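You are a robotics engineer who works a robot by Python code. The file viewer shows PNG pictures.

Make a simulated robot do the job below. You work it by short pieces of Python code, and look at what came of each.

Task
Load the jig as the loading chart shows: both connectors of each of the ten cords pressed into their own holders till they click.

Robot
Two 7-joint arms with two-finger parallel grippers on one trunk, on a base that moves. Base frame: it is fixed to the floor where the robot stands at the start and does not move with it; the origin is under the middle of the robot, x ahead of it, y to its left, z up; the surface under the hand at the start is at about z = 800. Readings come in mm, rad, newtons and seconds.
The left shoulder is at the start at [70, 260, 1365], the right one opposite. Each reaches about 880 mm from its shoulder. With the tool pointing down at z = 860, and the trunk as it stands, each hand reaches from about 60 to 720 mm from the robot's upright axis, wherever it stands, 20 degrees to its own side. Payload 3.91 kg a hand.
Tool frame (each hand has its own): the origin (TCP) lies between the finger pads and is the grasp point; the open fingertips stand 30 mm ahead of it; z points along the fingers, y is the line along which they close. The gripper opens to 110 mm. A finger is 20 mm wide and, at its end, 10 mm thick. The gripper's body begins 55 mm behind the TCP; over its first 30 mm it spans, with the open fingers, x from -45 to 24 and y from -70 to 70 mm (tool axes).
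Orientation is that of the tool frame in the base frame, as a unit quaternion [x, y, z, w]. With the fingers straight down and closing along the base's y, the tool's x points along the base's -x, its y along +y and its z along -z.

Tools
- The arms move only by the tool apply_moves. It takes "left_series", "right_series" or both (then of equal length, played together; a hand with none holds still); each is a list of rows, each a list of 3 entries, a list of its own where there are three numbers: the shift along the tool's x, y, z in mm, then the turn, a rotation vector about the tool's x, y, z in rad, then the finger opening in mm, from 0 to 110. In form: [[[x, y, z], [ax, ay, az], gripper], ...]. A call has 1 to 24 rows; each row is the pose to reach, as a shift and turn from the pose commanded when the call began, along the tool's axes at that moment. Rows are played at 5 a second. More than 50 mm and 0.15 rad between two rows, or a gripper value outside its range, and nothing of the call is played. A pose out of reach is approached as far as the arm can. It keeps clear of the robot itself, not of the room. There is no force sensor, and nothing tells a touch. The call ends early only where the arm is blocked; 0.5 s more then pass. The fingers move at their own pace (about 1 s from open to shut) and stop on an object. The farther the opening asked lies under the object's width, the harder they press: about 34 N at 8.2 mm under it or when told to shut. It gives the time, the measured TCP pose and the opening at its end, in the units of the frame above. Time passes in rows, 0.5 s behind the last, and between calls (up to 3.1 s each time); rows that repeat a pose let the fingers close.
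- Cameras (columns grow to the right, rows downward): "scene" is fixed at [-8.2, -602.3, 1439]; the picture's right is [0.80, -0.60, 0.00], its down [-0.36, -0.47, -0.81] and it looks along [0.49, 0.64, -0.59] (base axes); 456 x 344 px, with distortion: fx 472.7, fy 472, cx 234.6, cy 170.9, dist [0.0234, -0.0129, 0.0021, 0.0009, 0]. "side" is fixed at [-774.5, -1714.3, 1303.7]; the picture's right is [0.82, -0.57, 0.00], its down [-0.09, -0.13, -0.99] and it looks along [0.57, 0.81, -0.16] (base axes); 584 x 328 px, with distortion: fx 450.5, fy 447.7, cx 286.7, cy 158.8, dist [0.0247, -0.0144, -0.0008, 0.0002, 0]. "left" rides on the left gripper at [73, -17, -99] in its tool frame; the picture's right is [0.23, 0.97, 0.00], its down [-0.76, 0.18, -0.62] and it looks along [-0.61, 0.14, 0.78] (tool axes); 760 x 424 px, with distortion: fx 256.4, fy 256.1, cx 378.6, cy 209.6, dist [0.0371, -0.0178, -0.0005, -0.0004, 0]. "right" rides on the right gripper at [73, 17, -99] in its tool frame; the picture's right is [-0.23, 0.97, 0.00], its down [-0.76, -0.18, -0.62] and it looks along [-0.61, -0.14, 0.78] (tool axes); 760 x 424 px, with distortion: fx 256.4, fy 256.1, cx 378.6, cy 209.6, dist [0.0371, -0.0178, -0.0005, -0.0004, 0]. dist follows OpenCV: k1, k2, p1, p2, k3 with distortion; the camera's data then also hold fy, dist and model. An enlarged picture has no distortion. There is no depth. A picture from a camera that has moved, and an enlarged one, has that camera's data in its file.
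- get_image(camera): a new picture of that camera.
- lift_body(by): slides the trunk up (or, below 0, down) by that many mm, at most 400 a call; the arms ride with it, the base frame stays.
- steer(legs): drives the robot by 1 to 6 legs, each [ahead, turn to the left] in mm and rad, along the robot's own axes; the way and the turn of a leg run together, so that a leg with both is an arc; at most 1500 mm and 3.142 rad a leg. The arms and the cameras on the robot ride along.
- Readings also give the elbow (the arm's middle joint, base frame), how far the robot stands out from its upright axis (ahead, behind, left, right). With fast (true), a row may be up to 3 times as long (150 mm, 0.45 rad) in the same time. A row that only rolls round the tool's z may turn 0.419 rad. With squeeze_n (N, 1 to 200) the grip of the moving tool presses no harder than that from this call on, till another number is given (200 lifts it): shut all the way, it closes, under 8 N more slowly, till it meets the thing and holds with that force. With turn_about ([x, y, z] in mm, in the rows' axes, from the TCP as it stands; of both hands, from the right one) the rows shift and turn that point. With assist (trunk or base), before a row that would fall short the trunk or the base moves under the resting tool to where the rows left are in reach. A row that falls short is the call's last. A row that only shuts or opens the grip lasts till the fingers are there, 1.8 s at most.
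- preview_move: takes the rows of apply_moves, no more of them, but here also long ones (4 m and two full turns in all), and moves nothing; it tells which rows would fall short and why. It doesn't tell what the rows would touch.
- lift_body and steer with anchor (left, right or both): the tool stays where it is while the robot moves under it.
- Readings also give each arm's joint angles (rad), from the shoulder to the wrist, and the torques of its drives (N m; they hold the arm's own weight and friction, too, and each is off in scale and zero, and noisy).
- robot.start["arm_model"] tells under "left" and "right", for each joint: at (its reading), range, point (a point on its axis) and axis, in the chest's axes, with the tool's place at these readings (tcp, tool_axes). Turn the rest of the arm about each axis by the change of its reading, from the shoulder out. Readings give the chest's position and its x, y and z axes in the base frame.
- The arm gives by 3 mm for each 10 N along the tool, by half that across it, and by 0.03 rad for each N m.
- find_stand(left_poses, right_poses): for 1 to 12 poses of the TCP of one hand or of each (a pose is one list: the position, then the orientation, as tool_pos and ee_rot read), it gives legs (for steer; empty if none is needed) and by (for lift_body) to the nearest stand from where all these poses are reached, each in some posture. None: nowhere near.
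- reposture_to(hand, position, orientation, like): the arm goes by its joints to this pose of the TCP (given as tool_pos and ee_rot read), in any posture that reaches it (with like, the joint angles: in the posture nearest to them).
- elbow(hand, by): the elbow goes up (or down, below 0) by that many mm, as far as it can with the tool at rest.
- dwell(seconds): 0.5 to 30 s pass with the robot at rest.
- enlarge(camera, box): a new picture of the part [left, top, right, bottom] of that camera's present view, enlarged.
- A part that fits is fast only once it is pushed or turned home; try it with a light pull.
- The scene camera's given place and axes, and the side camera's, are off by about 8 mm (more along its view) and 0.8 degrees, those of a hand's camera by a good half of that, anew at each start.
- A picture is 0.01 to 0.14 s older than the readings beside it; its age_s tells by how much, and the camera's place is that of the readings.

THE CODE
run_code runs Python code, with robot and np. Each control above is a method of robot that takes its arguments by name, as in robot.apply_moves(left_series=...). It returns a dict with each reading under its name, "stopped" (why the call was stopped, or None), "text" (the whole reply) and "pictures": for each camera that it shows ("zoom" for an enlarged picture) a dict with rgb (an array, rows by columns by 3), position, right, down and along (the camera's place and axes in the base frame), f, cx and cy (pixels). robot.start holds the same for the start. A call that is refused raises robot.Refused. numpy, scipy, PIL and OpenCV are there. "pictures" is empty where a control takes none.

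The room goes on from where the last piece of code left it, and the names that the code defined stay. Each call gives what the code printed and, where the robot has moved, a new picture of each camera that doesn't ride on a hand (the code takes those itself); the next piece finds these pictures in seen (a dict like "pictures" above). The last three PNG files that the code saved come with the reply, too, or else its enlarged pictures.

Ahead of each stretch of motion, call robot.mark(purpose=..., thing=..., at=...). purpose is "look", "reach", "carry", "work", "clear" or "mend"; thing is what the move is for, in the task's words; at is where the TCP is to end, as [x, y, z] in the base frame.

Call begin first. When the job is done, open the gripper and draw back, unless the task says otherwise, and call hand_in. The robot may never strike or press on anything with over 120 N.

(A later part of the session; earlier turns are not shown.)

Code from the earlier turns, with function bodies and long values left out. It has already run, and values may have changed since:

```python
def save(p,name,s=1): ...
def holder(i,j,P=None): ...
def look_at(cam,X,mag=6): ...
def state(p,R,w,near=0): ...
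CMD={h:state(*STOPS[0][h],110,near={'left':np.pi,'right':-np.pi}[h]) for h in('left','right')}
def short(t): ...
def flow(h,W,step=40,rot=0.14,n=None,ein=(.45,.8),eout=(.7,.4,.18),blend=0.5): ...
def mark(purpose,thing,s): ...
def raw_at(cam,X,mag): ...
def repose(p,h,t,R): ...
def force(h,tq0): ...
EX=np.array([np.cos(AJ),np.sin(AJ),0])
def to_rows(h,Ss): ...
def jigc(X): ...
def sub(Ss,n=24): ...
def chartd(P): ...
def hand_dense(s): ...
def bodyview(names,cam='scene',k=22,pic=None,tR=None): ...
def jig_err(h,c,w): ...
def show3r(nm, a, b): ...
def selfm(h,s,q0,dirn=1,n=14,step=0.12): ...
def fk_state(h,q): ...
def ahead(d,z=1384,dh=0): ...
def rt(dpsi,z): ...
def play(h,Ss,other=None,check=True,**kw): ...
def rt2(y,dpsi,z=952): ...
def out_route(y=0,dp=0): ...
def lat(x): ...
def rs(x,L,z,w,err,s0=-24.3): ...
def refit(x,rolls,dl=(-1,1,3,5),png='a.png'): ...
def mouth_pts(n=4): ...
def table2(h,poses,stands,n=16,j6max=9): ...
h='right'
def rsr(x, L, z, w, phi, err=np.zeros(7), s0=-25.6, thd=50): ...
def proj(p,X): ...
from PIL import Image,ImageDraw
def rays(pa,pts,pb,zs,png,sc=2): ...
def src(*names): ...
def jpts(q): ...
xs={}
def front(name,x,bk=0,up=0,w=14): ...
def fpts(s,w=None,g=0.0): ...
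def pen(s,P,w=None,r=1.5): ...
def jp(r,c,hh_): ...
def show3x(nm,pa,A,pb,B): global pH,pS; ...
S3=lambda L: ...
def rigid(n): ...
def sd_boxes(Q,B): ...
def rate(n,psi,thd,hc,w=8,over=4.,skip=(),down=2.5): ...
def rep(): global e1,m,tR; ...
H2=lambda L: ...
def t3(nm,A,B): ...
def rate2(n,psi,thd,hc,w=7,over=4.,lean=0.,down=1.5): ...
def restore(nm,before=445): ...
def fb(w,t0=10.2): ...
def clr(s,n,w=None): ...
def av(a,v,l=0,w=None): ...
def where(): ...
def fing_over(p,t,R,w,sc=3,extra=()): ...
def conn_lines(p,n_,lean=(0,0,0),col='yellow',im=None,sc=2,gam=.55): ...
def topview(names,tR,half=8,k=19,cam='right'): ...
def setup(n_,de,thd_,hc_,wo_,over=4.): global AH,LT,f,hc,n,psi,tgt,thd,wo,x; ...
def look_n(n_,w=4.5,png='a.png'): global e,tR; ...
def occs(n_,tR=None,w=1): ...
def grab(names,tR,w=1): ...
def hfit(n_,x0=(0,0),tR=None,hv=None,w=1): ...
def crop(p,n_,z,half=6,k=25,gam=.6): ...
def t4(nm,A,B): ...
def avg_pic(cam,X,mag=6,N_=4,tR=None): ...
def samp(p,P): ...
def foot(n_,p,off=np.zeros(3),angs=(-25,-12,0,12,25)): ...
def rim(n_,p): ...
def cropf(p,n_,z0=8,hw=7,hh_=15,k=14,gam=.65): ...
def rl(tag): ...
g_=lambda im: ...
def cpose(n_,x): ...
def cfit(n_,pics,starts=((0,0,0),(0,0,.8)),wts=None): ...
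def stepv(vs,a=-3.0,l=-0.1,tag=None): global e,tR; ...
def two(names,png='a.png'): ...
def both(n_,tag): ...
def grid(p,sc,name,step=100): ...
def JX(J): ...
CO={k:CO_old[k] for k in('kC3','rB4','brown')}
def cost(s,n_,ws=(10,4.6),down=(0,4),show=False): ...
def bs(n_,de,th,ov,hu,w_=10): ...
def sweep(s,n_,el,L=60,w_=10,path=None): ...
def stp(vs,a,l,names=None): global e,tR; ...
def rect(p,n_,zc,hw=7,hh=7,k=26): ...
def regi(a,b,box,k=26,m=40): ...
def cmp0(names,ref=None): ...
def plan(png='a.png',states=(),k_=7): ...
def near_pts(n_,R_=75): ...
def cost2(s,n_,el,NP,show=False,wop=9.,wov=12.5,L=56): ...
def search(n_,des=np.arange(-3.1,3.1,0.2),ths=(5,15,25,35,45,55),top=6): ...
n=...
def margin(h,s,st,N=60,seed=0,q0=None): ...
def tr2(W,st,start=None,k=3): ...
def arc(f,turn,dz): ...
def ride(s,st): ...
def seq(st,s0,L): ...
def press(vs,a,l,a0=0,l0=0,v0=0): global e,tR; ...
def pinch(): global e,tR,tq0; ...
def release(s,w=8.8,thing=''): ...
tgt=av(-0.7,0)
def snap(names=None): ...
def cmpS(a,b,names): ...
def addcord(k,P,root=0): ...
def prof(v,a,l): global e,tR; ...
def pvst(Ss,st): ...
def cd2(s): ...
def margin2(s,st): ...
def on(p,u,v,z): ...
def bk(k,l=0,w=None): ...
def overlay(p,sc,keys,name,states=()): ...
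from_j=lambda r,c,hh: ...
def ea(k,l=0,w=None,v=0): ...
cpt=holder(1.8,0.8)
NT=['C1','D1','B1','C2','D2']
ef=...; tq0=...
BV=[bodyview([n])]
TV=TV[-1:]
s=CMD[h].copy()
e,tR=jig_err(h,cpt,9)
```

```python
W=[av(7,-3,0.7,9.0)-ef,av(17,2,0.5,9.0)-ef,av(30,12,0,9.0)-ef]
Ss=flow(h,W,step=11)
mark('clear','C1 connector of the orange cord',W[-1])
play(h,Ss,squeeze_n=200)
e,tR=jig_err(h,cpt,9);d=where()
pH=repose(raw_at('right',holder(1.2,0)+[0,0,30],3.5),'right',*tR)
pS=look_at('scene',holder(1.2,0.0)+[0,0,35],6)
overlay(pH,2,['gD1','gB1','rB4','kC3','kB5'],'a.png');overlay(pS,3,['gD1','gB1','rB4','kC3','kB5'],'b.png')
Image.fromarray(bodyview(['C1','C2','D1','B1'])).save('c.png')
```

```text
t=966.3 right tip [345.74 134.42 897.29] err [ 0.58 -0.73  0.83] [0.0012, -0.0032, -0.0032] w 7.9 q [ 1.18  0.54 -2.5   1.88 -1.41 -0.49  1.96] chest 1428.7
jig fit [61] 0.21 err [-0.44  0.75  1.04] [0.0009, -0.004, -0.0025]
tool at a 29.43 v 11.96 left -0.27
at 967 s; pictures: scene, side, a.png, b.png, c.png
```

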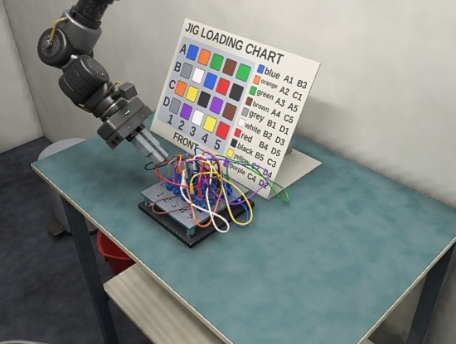

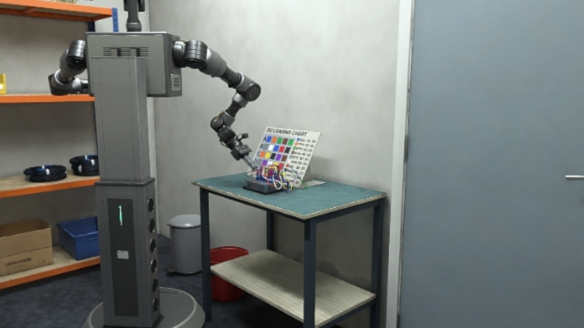

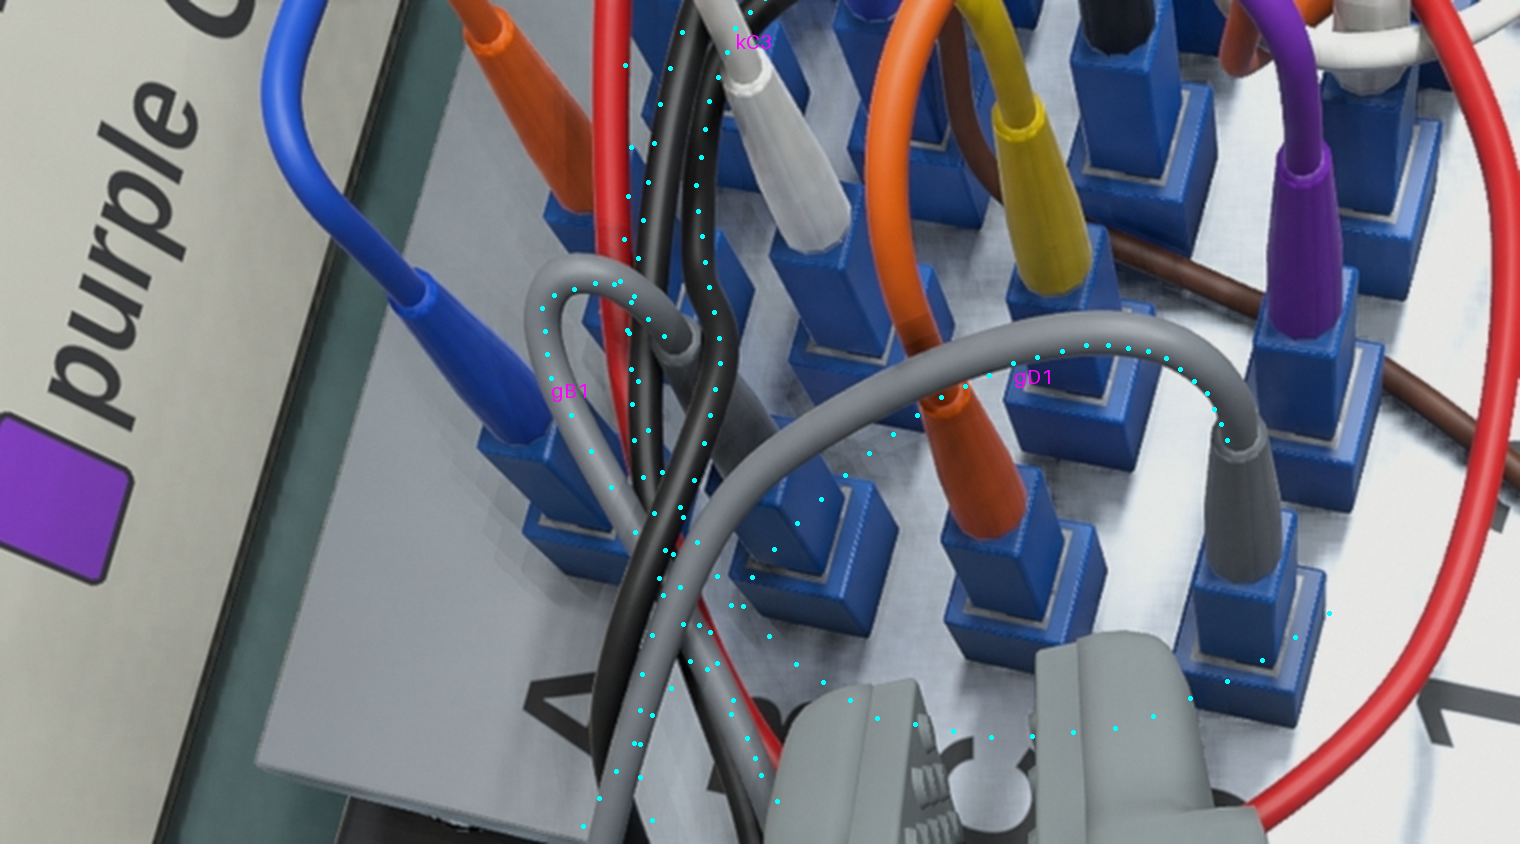

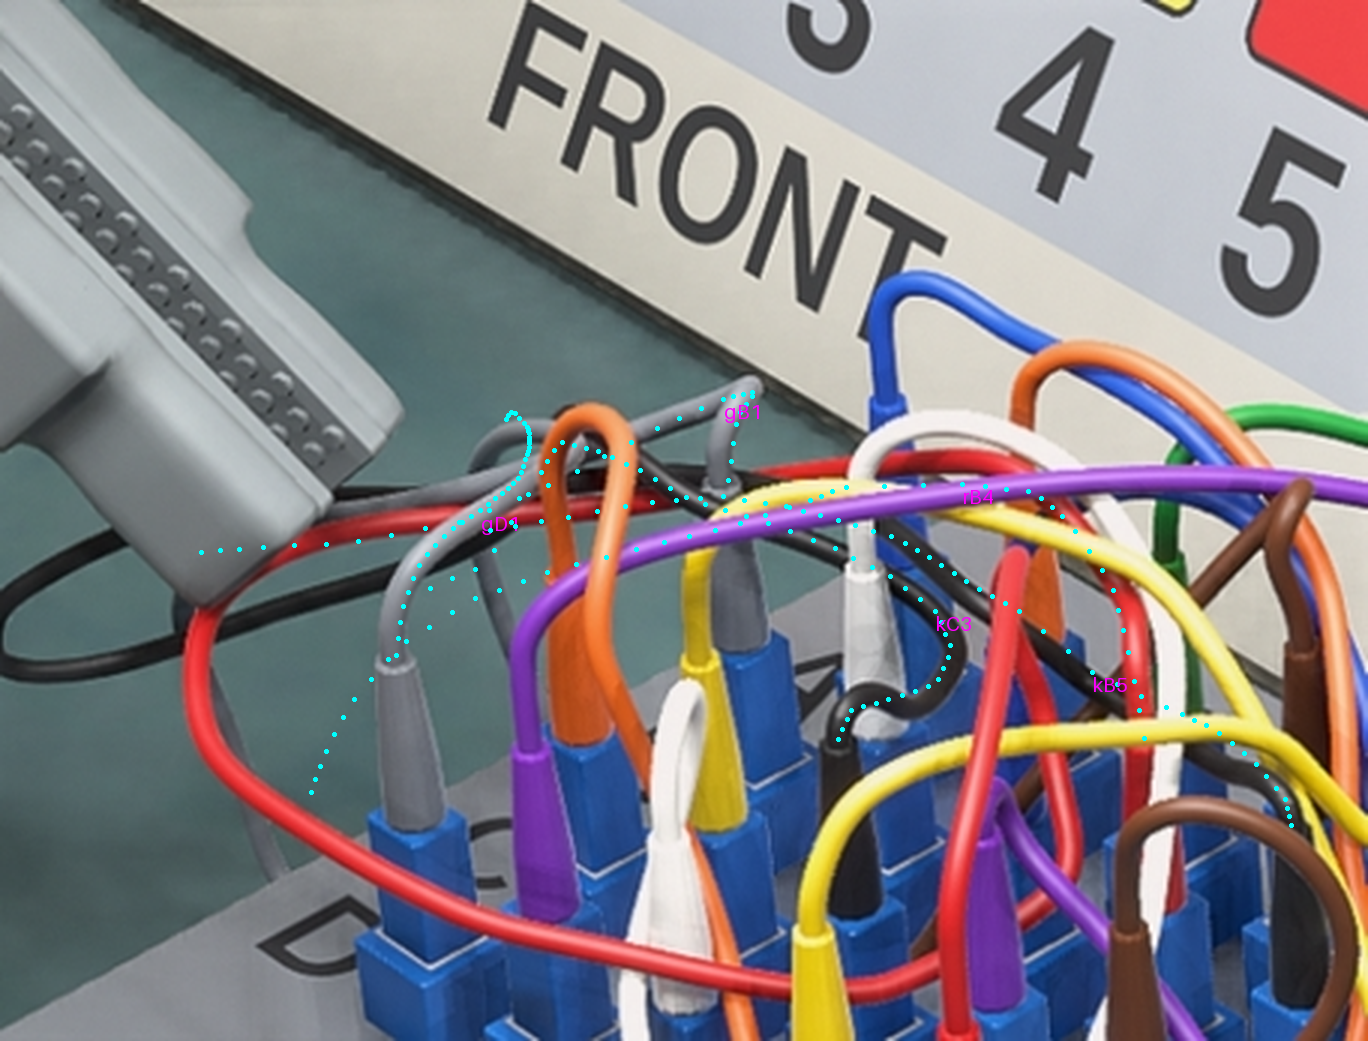

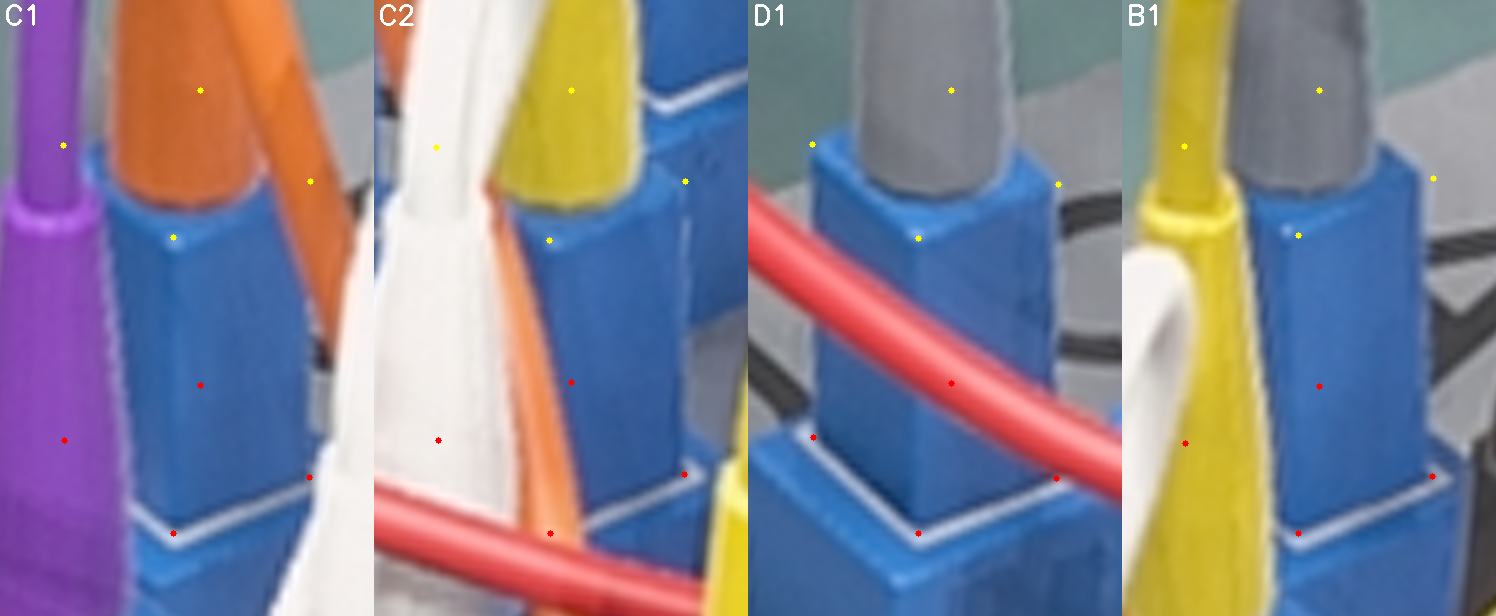

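```python
tip=state(*tR,0,CMD[h][3])[:3]
p1=look_at('scene',tip,8);save(p1,'a.png',2.4)
p2=look_at('side',tip,8);save(p2,'b.png',2.4)
p3=repose(raw_at('right',tip,3),'right',*tR);save(p3,'c.png',2)
print(jigc(tip[None]),force(h,tq0))
```

```text
[[ 2.57 -0.24 38.89]] [-1.66  3.44  3.65]
at 967 s; pictures: a.png, b.png, c.png
```

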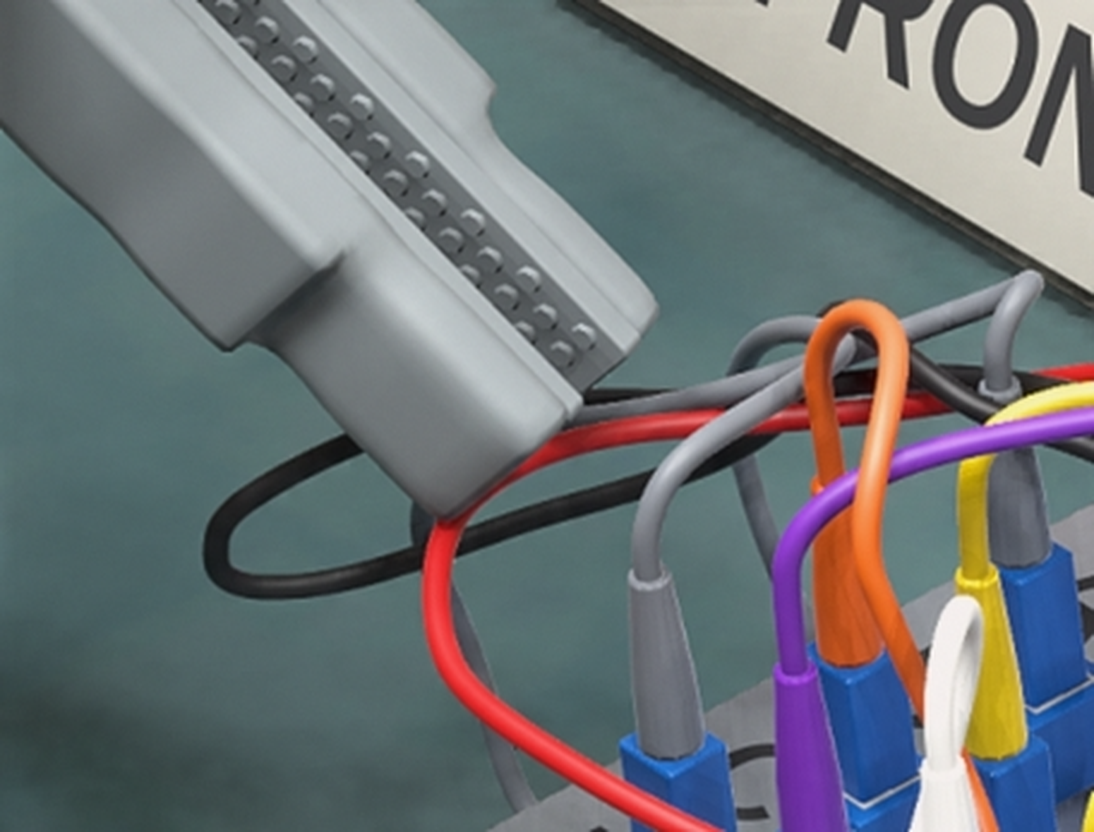

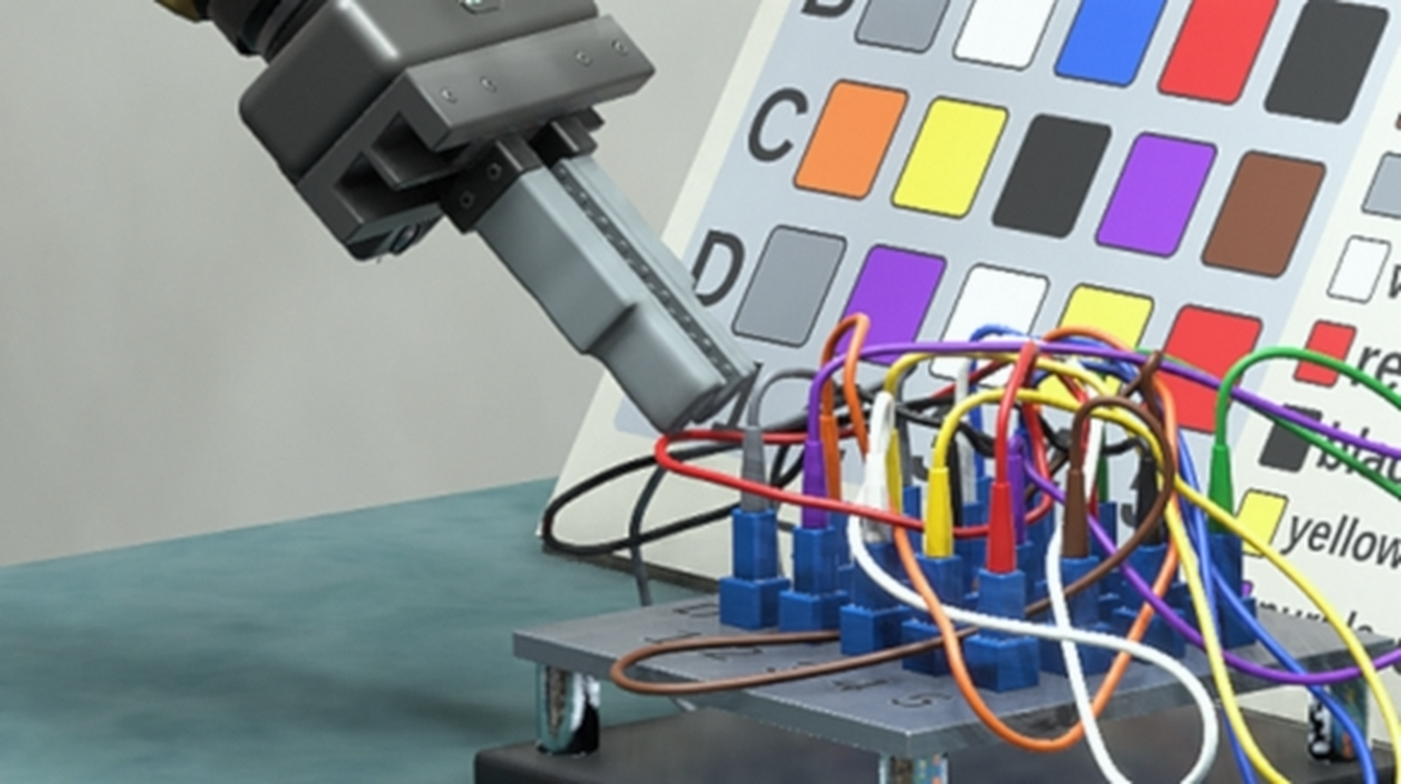

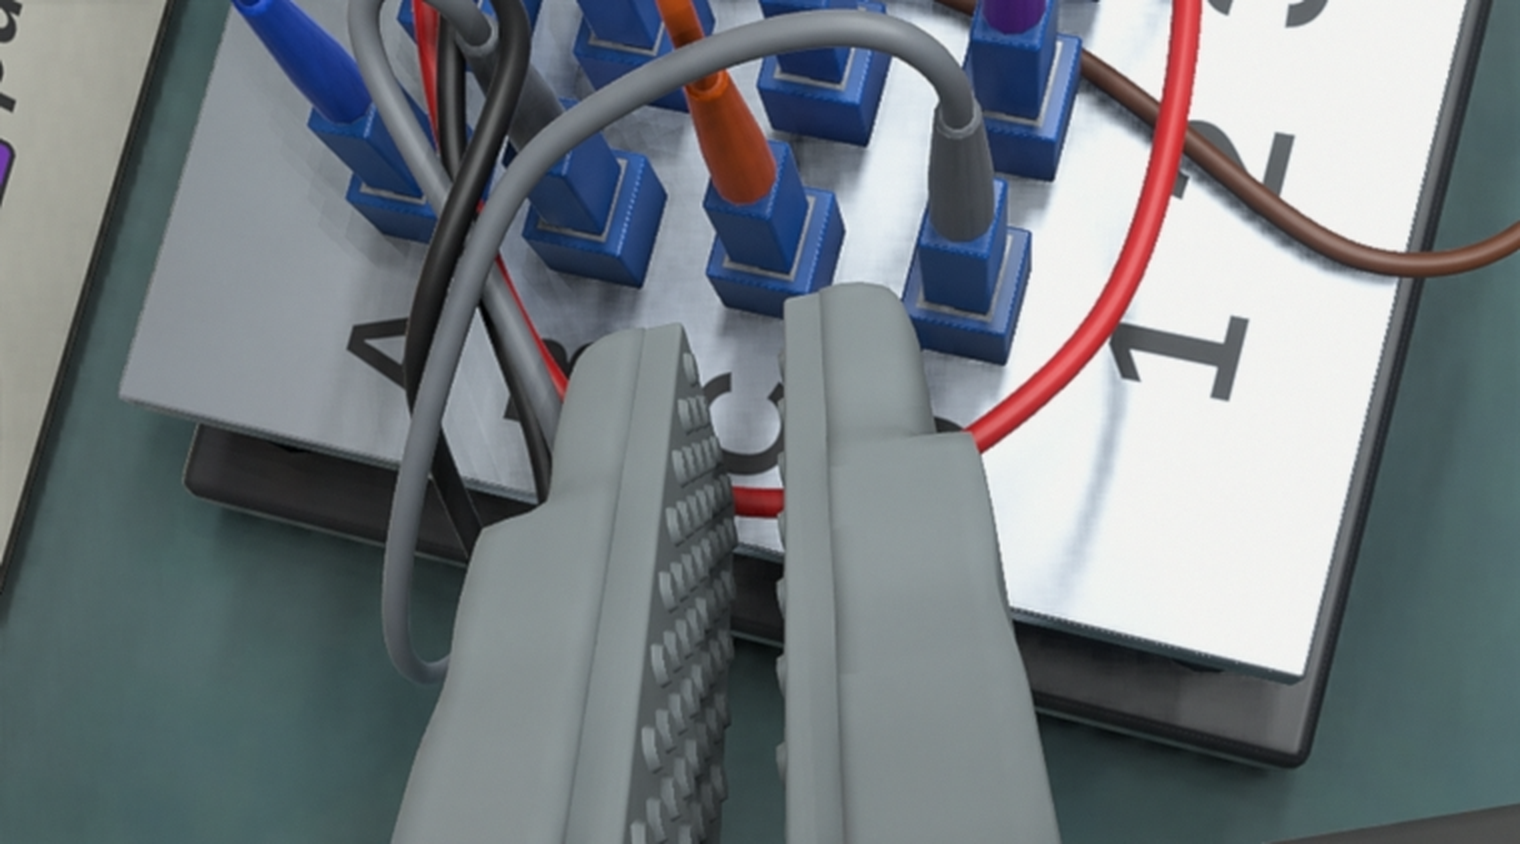

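```python
s=av(25,21,2,9.0)-ef
mark('clear','red cord at the fingertips',s)
play(h,flow(h,[s],step=8),check=False)
e,tR=jig_err(h,cpt,9);d=where()
tip=state(*tR,0,CMD[h][3])[:3]
p1=look_at('scene',tip-[0,15,10],6);save(p1,'a.png',2.4)
p2=look_at('side',tip,8);save(p2,'b.png',2.4)
p3=repose(raw_at('right',tip,3),'right',*tR);save(p3,'c.png',2)
```

```text
t=967.6 right tip [350.1  133.6  907.69] err [0.63 1.67 2.23] [0.0019, -0.0033, -0.0027] w 7.9 q [ 1.2   0.56 -2.51  1.9  -1.42 -0.49  1.96] chest 1428.7
jig fit [58] 0.16 err [-0.12  1.09  1.23] [0.0008, -0.005, -0.0022]
tool at a 24.55 v 21.15 left 2.18
at 968 s; pictures: scene, side, a.png, b.png, c.png
```

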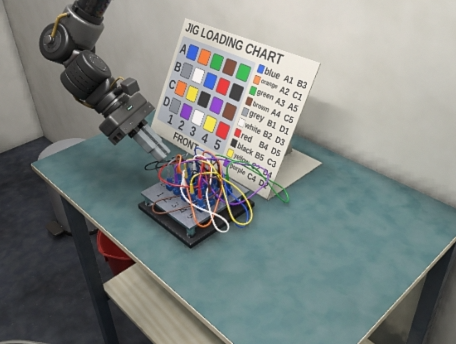

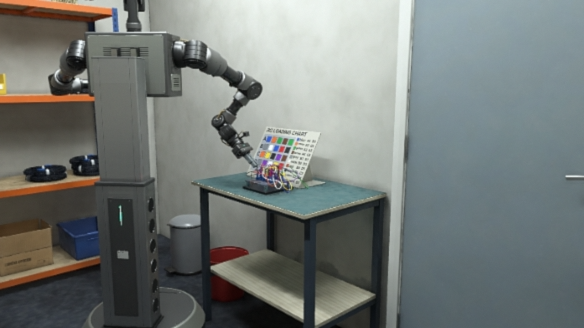

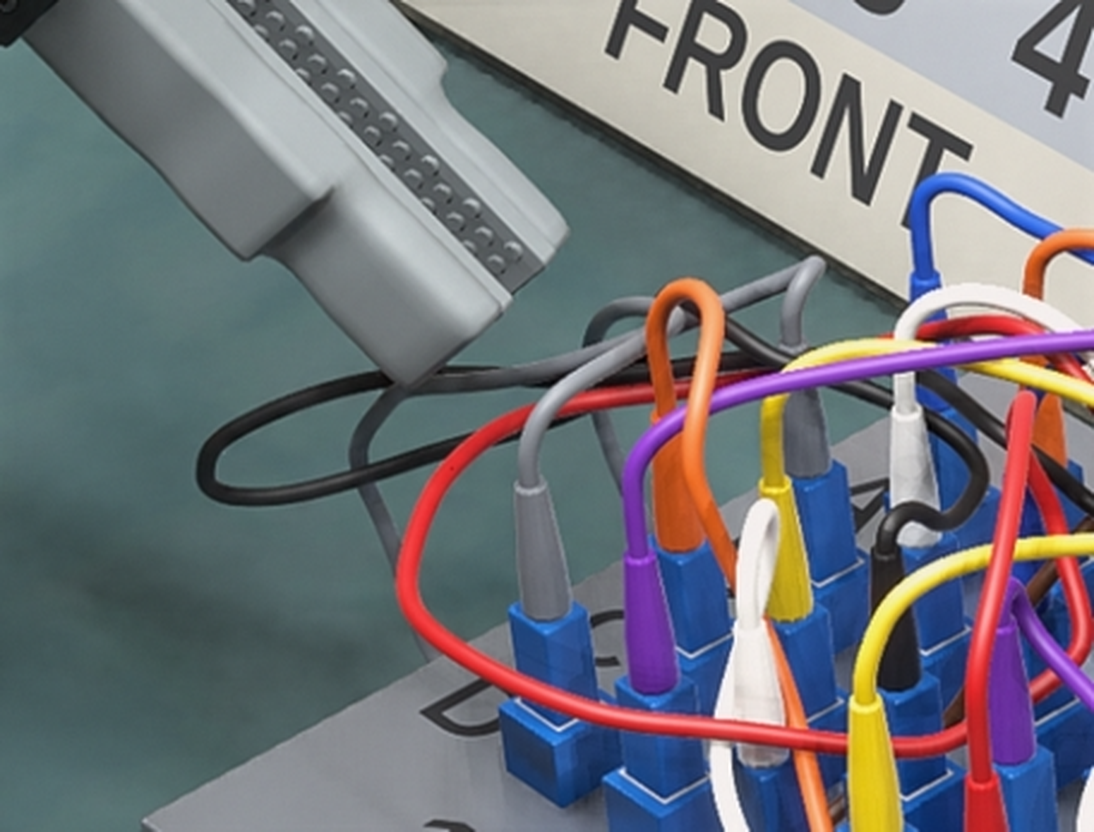

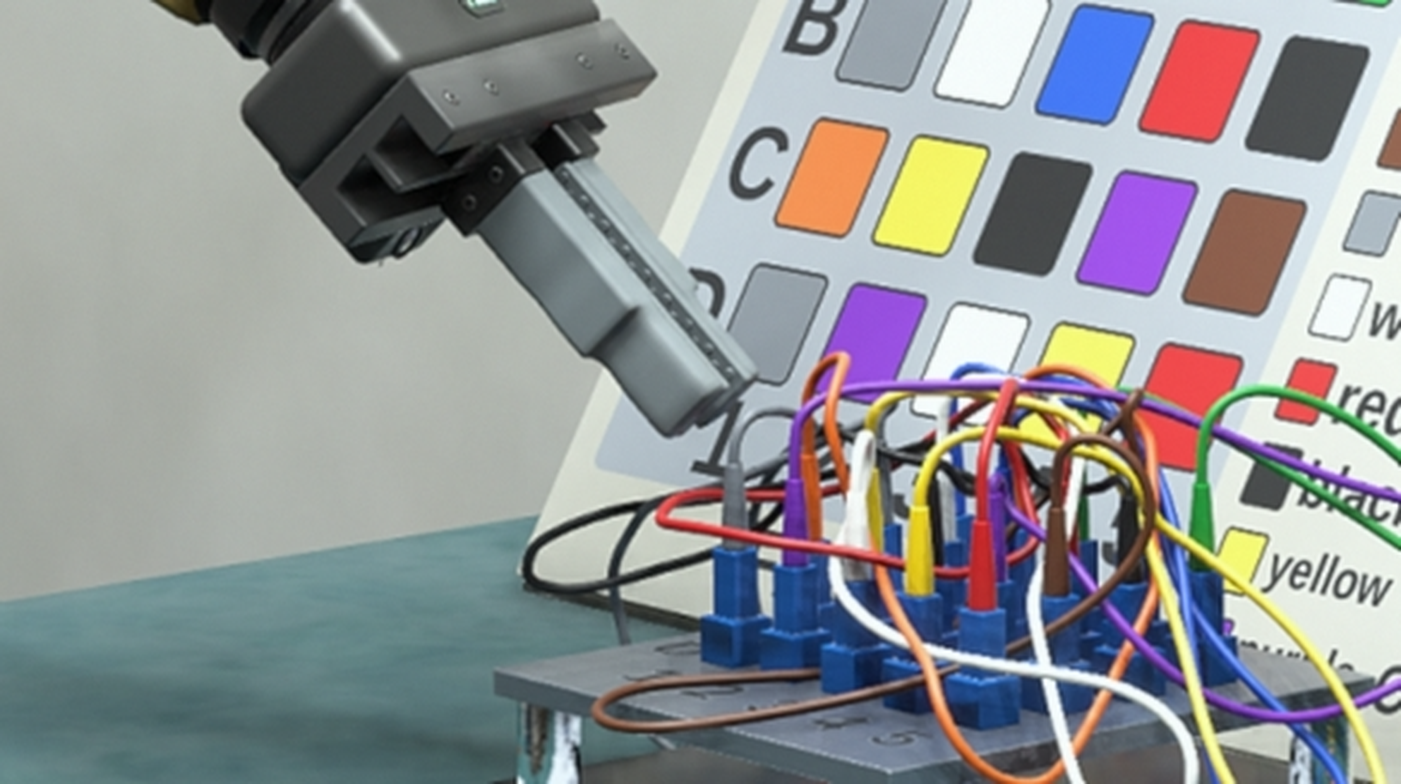

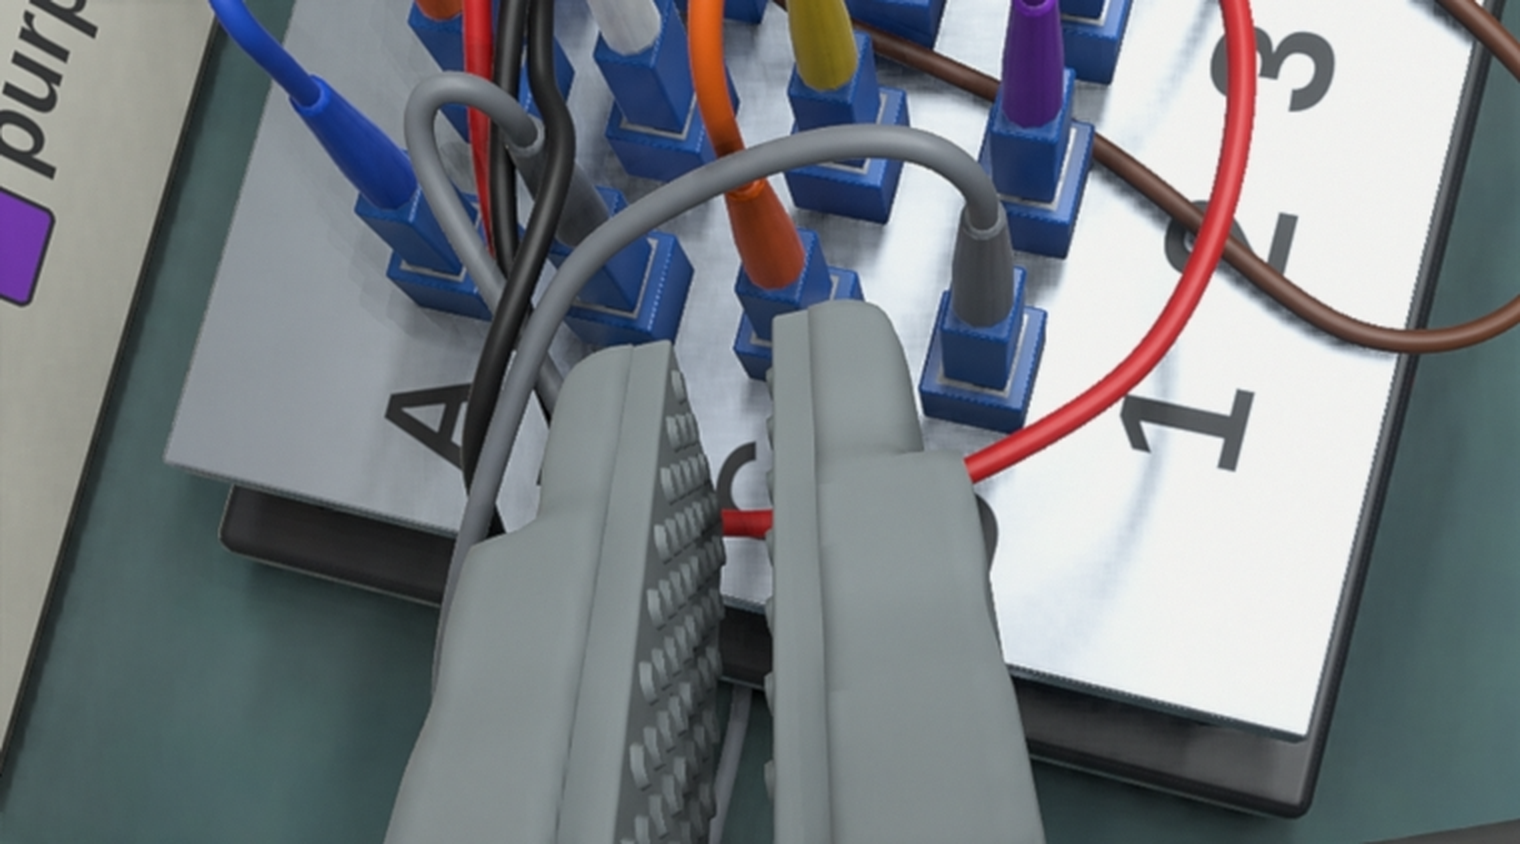

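```python
src('cmpS');src('snap');src('rulers');src('topview')
pH=repose(raw_at('right',holder(1.1,0)+[0,0,33],5),'right',*tR)
pS=look_at('scene',holder(1.1,0.0)+[0,0,35],7)
save(pH,'a.png',2);save(pS,'b.png',3)
Image.fromarray(np.vstack([bodyview(['C1','C2','D1','B1']),bodyview(['B4','D5','D2','D3'])])).save('c.png')
```

```text
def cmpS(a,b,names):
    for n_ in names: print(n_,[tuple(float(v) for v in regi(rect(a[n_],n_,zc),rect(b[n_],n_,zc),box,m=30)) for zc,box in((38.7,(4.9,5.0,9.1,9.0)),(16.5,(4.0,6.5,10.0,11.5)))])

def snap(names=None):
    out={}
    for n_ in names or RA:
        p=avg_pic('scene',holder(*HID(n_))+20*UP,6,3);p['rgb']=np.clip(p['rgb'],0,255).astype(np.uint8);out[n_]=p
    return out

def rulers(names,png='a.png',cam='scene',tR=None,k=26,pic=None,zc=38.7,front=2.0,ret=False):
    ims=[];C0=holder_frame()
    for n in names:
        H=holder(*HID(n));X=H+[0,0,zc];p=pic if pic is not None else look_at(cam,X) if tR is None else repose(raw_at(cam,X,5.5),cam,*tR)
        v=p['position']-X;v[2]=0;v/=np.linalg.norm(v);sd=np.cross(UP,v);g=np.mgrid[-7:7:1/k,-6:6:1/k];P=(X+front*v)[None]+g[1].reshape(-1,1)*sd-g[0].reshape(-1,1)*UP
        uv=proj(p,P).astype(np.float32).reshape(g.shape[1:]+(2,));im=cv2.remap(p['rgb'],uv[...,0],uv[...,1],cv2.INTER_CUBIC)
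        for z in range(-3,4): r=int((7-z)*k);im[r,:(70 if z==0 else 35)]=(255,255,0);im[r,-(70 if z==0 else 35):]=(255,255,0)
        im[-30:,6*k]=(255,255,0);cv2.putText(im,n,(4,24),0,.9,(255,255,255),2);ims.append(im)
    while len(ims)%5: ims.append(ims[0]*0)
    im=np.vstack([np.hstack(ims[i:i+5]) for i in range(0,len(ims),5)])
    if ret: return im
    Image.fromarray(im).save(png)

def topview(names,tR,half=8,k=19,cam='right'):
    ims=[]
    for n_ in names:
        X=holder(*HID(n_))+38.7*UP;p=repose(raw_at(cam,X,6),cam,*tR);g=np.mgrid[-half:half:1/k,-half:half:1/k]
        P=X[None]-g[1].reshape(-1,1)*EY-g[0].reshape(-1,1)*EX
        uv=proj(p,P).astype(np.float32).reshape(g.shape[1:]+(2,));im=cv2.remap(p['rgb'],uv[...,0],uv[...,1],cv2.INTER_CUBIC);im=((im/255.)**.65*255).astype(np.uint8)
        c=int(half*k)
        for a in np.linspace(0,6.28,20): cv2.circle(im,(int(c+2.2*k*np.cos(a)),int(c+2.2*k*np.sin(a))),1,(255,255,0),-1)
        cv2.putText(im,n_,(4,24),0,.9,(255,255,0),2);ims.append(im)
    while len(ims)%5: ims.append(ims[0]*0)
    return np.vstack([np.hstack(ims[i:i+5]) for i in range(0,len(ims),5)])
at 968 s; pictures: a.png, b.png, c.png
```

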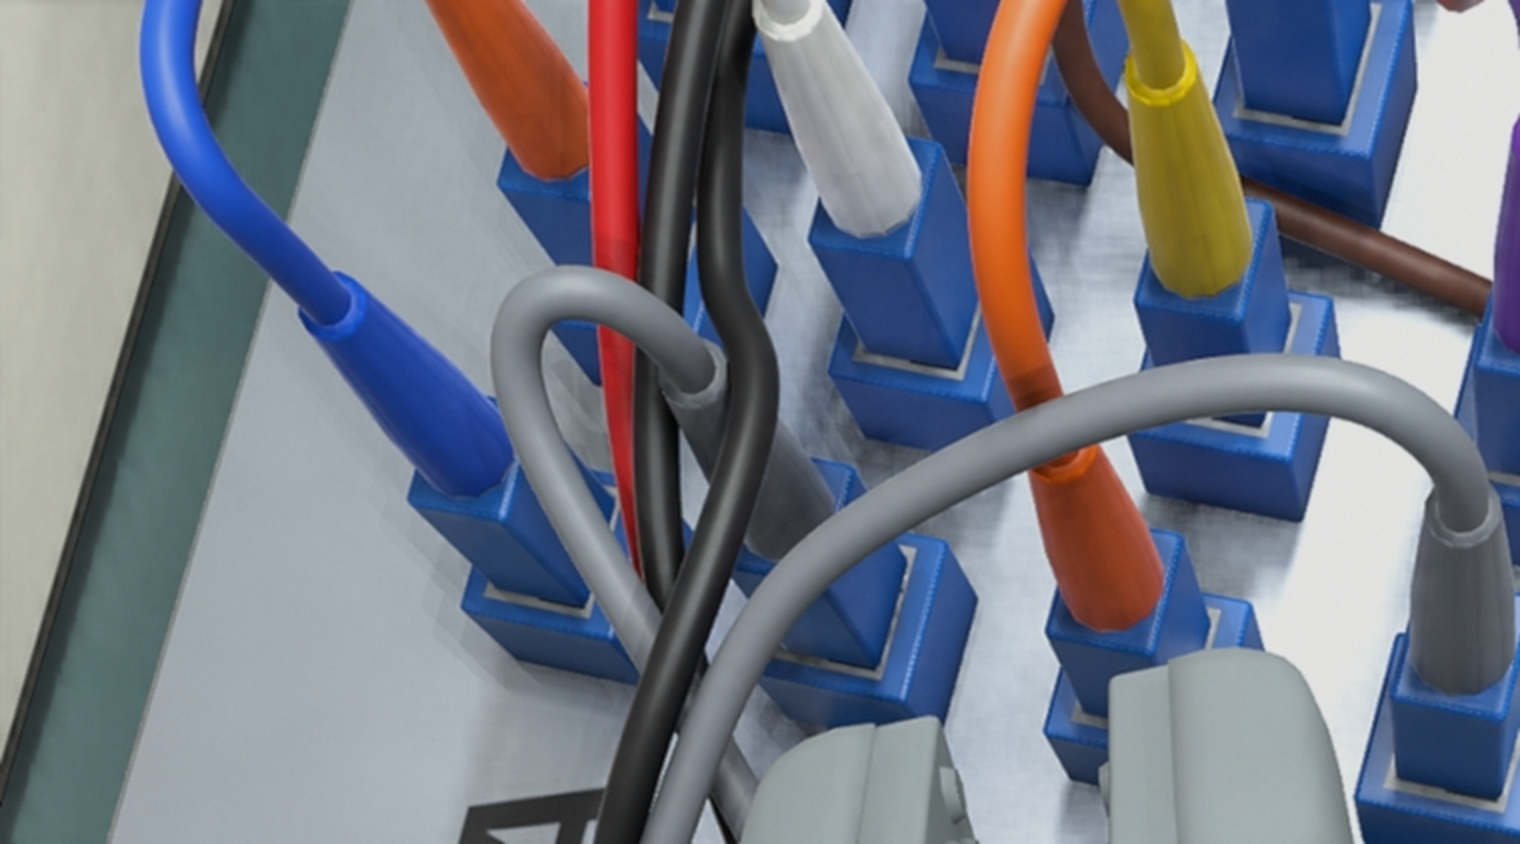

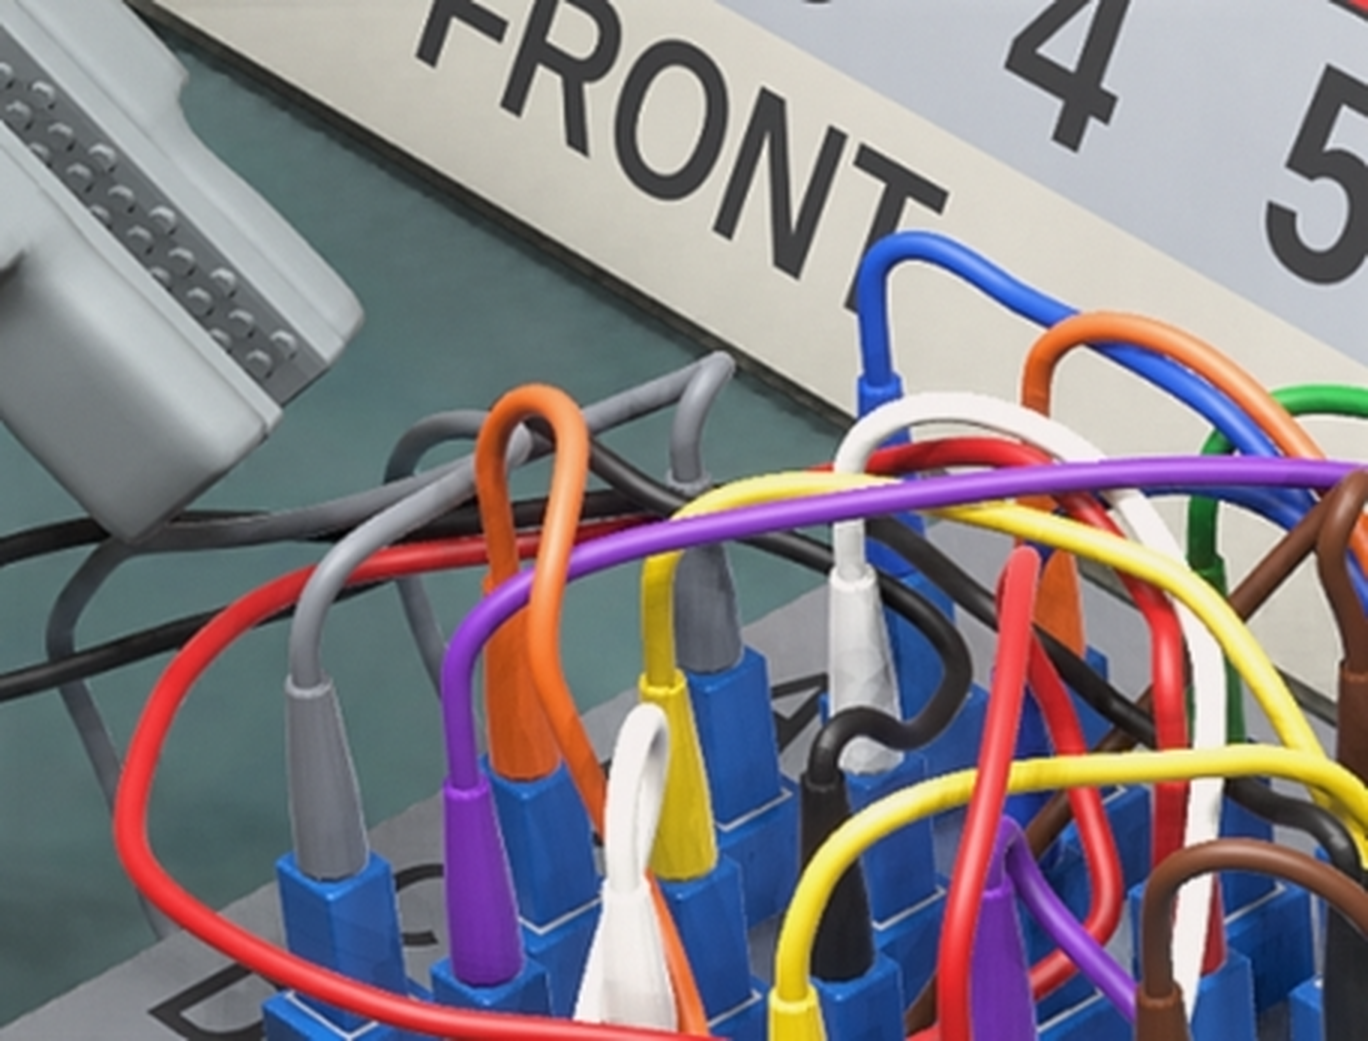

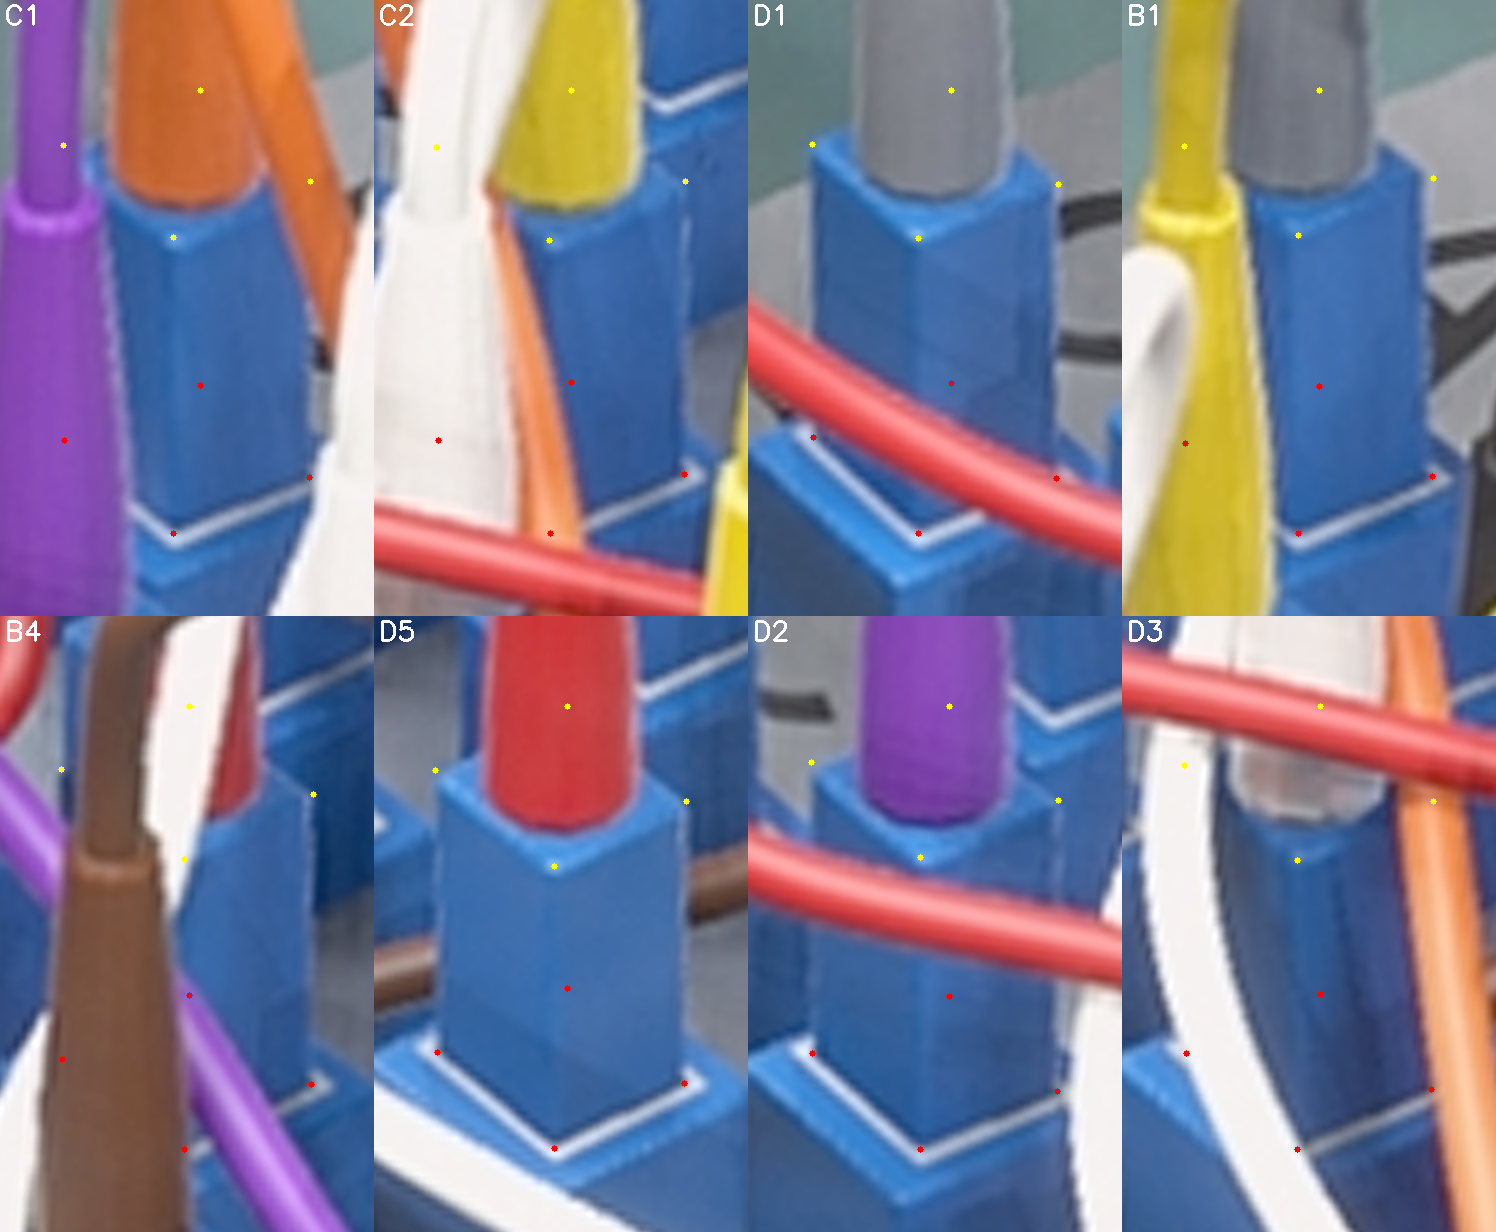

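```python
P=show3r('gD1',[(1462,520),(1450,440),(1400,395),(1320,372),(1220,378),(1100,412),(980,465),(870,530),(790,595),(730,680),(690,770),(665,840)],[(308,685),(312,620),(335,565),(380,525),(440,495),(490,470),(520,445),(520,425),(480,418),(440,425),(408,450),(395,490),(405,590),(440,680)])
P2=show3r('red',[(612,0),(615,150),(617,280),(620,400),(628,500),(640,580)],[(1100,510),(1040,460),(960,450),(880,462),(820,472),(730,503),(640,530),(560,540),(440,555),(330,572),(250,605)])
P3=show3r('kC3',[(725,150),(725,270),(750,350),(752,420),(725,510),(690,610),(650,720),(620,830)],[(960,680),(930,620),(830,560),(740,520),(670,495),(600,460),(560,435),(530,418),(515,440),(500,500)])
P4=show3r('gB1',[(700,380),(660,320),(590,285),(535,300),(515,360),(540,460),(590,560),(640,640),(730,790)],[(688,485),(688,420),(705,385),(722,365),(700,375),(650,395),(590,418),(480,465),(400,492),(300,518),(170,530)])
P5=show3r('kB5',[(690,50),(672,180),(660,290),(655,420),(657,520),(668,590)],[(1060,670),(960,580),(890,525),(800,505),(680,500),(580,505),(420,520),(250,520)])
Image.fromarray(topview(['B1','A1','C1','D1','B2'],tR)).save('a.png')
```

```text
gD1 [[3.03, 1.01, 38.23, 0.35], [3.0, 1.07, 45.85, 0.01], [2.89, 1.07, 50.07, 0.01], [2.71, 1.06, 51.83, 0.05], [2.49, 1.01, 51.57, 0.04], [2.22, 0.91, 49.65, 0.08], [1.94, 0.78, 46.97, 0.05], [1.68, 0.61, 44.12, 0.01], [1.49, 0.45, 41.48, 0.0], [1.38, 0.22, 40.92, 0.01], [1.29, 0.01, 37.75, 0.04], [1.24, -0.16, 35.29, 0.02]]
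red [[0.69, 1.79, 45.22, 0.04], [0.72, 1.49, 41.26, 0.06], [0.73, 1.23, 37.01, 0.09], [0.74, 0.99, 32.78, 0.04], [0.78, 0.77, 29.36, 0.02], [0.82, 0.6, 26.74, 0.07]]
kC3 [[0.89, 1.66, 35.38, 0.04], [1.01, 1.31, 36.92, 0.01], [1.17, 1.08, 39.12, 0.03], [1.25, 0.88, 40.58, 0.03], [1.23, 0.65, 39.69, 0.02], [1.2, 0.4, 38.76, 0.01], [1.14, 0.12, 37.07, 0.01], [1.05, -0.13, 31.65, 0.02]]
gB1 [[1.04, 1.0, 37.88, 0.19], [1.02, 1.02, 44.47, 0.01], [0.9, 1.01, 48.39, 0.01], [0.78, 0.94, 48.45, 0.02], [0.72, 0.83, 46.18, 0.01], [0.78, 0.64, 42.98, 0.03], [0.93, 0.45, 40.11, 0.01], [1.07, 0.31, 37.88, 0.01], [1.34, 0.02, 33.27, 0.06]]
kB5 [[0.83, 1.79, 40.94, 0.04], [0.84, 1.49, 38.75, 0.02], [0.84, 1.24, 36.13, 0.0], [0.87, 0.94, 33.4, 0.07], [0.91, 0.71, 31.27, 0.04], [0.97, 0.55, 29.95, 0.01]]
at 968 s; pictures: a.png
```

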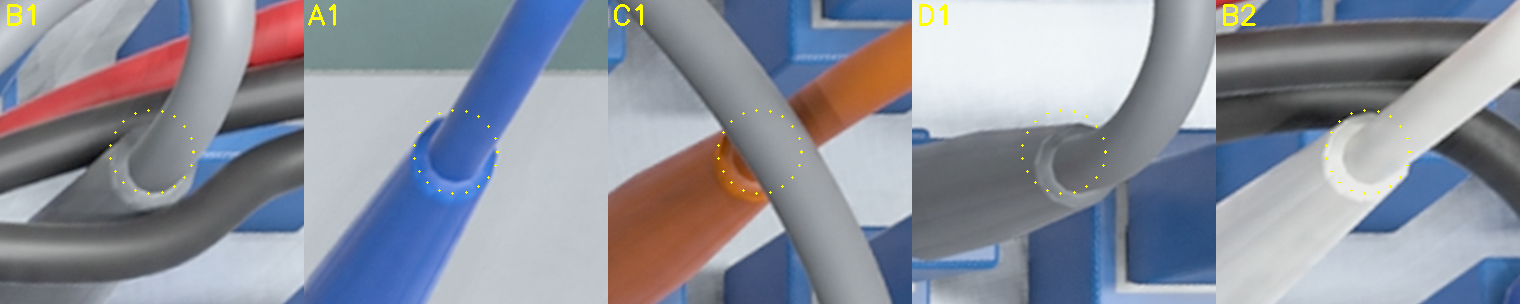

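```python
addcord('gD1',np.vstack([P,[from_j(1.15,-0.5,28),from_j(1.05,-0.9,18)]]))
addcord('gB1',np.vstack([P4,CO['gB1'][6:]]))
ef=e.copy();ef[3:]=0
xs['B1']=np.r_[-0.9*EX[:2],0.5]
setup('B1',-1.4,45,33.5-3.8,9.6,3.8)
print(xs['B1'],tgt)
W=[bk(32,0,14)-ef,bk(24,0,14)-ef]
Ss=flow(h,W,step=14)
for s in Ss: print(np.round(s,2),clr(s+ef,'B1'))
for k,w in ((20,14),(16,14),(12,14),(12,7),(6,7),(0,7)): print(k,w,clr(bk(k,0,w),'B1'))
print(clr(av(0,-4,0,12),'B1'))
print(short(robot.preview_move(right_series=to_rows(h,sub(Ss+[bk(10),bk(0),av(0,-14)])))['text']), chartd(hand_dense(tgt)))
```

```text
[-0.89 -0.12  0.5 ] [384.17 114.31 885.54  -1.27   0.79   0.     9.6 ]
[353.65 132.36 905.68  -1.06   0.79   0.     9.74] ({}, {})
[361.07 133.07 906.01  -1.12   0.79   0.    11.06] ({}, {})
[370.38 133.58 906.03  -1.2    0.79   0.    12.69] ({}, {})
[376.88 133.11 905.2   -1.26   0.79   0.    13.79] ({}, {})
[378.85 130.76 902.67  -1.27   0.79   0.    14.  ] ({}, {})
[379.26 129.43 901.28  -1.27   0.79   0.    14.  ] ({}, {})
20 14 ({}, {'gD1': -1.4})
16 14 ({}, {'gD1': -3.9, 'gB1': -0.2})
12 14 ({'C1': 4.6}, {'gD1': -6.6, 'gB1': -2.0})
12 7 ({}, {'kC3': -2.0, 'gD1': -6.5, 'gB1': -4.4})
6 7 ({}, {'kC3': -2.2, 'kB5': -2.4, 'gD1': -6.5, 'gB1': -4.6})
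0 7 ({}, {'kC3': -2.2, 'rB4': -3.3, 'kB5': -3.9, 'gD1': -6.5, 'gB1': -4.6})
({'C1': 3.4}, {'rB4': -1.8, 'kB5': -1.6, 'gD1': -5.4, 'gB1': -1.9})
ok 100.05700818599163
at 968 s; pictures: scene, side
```

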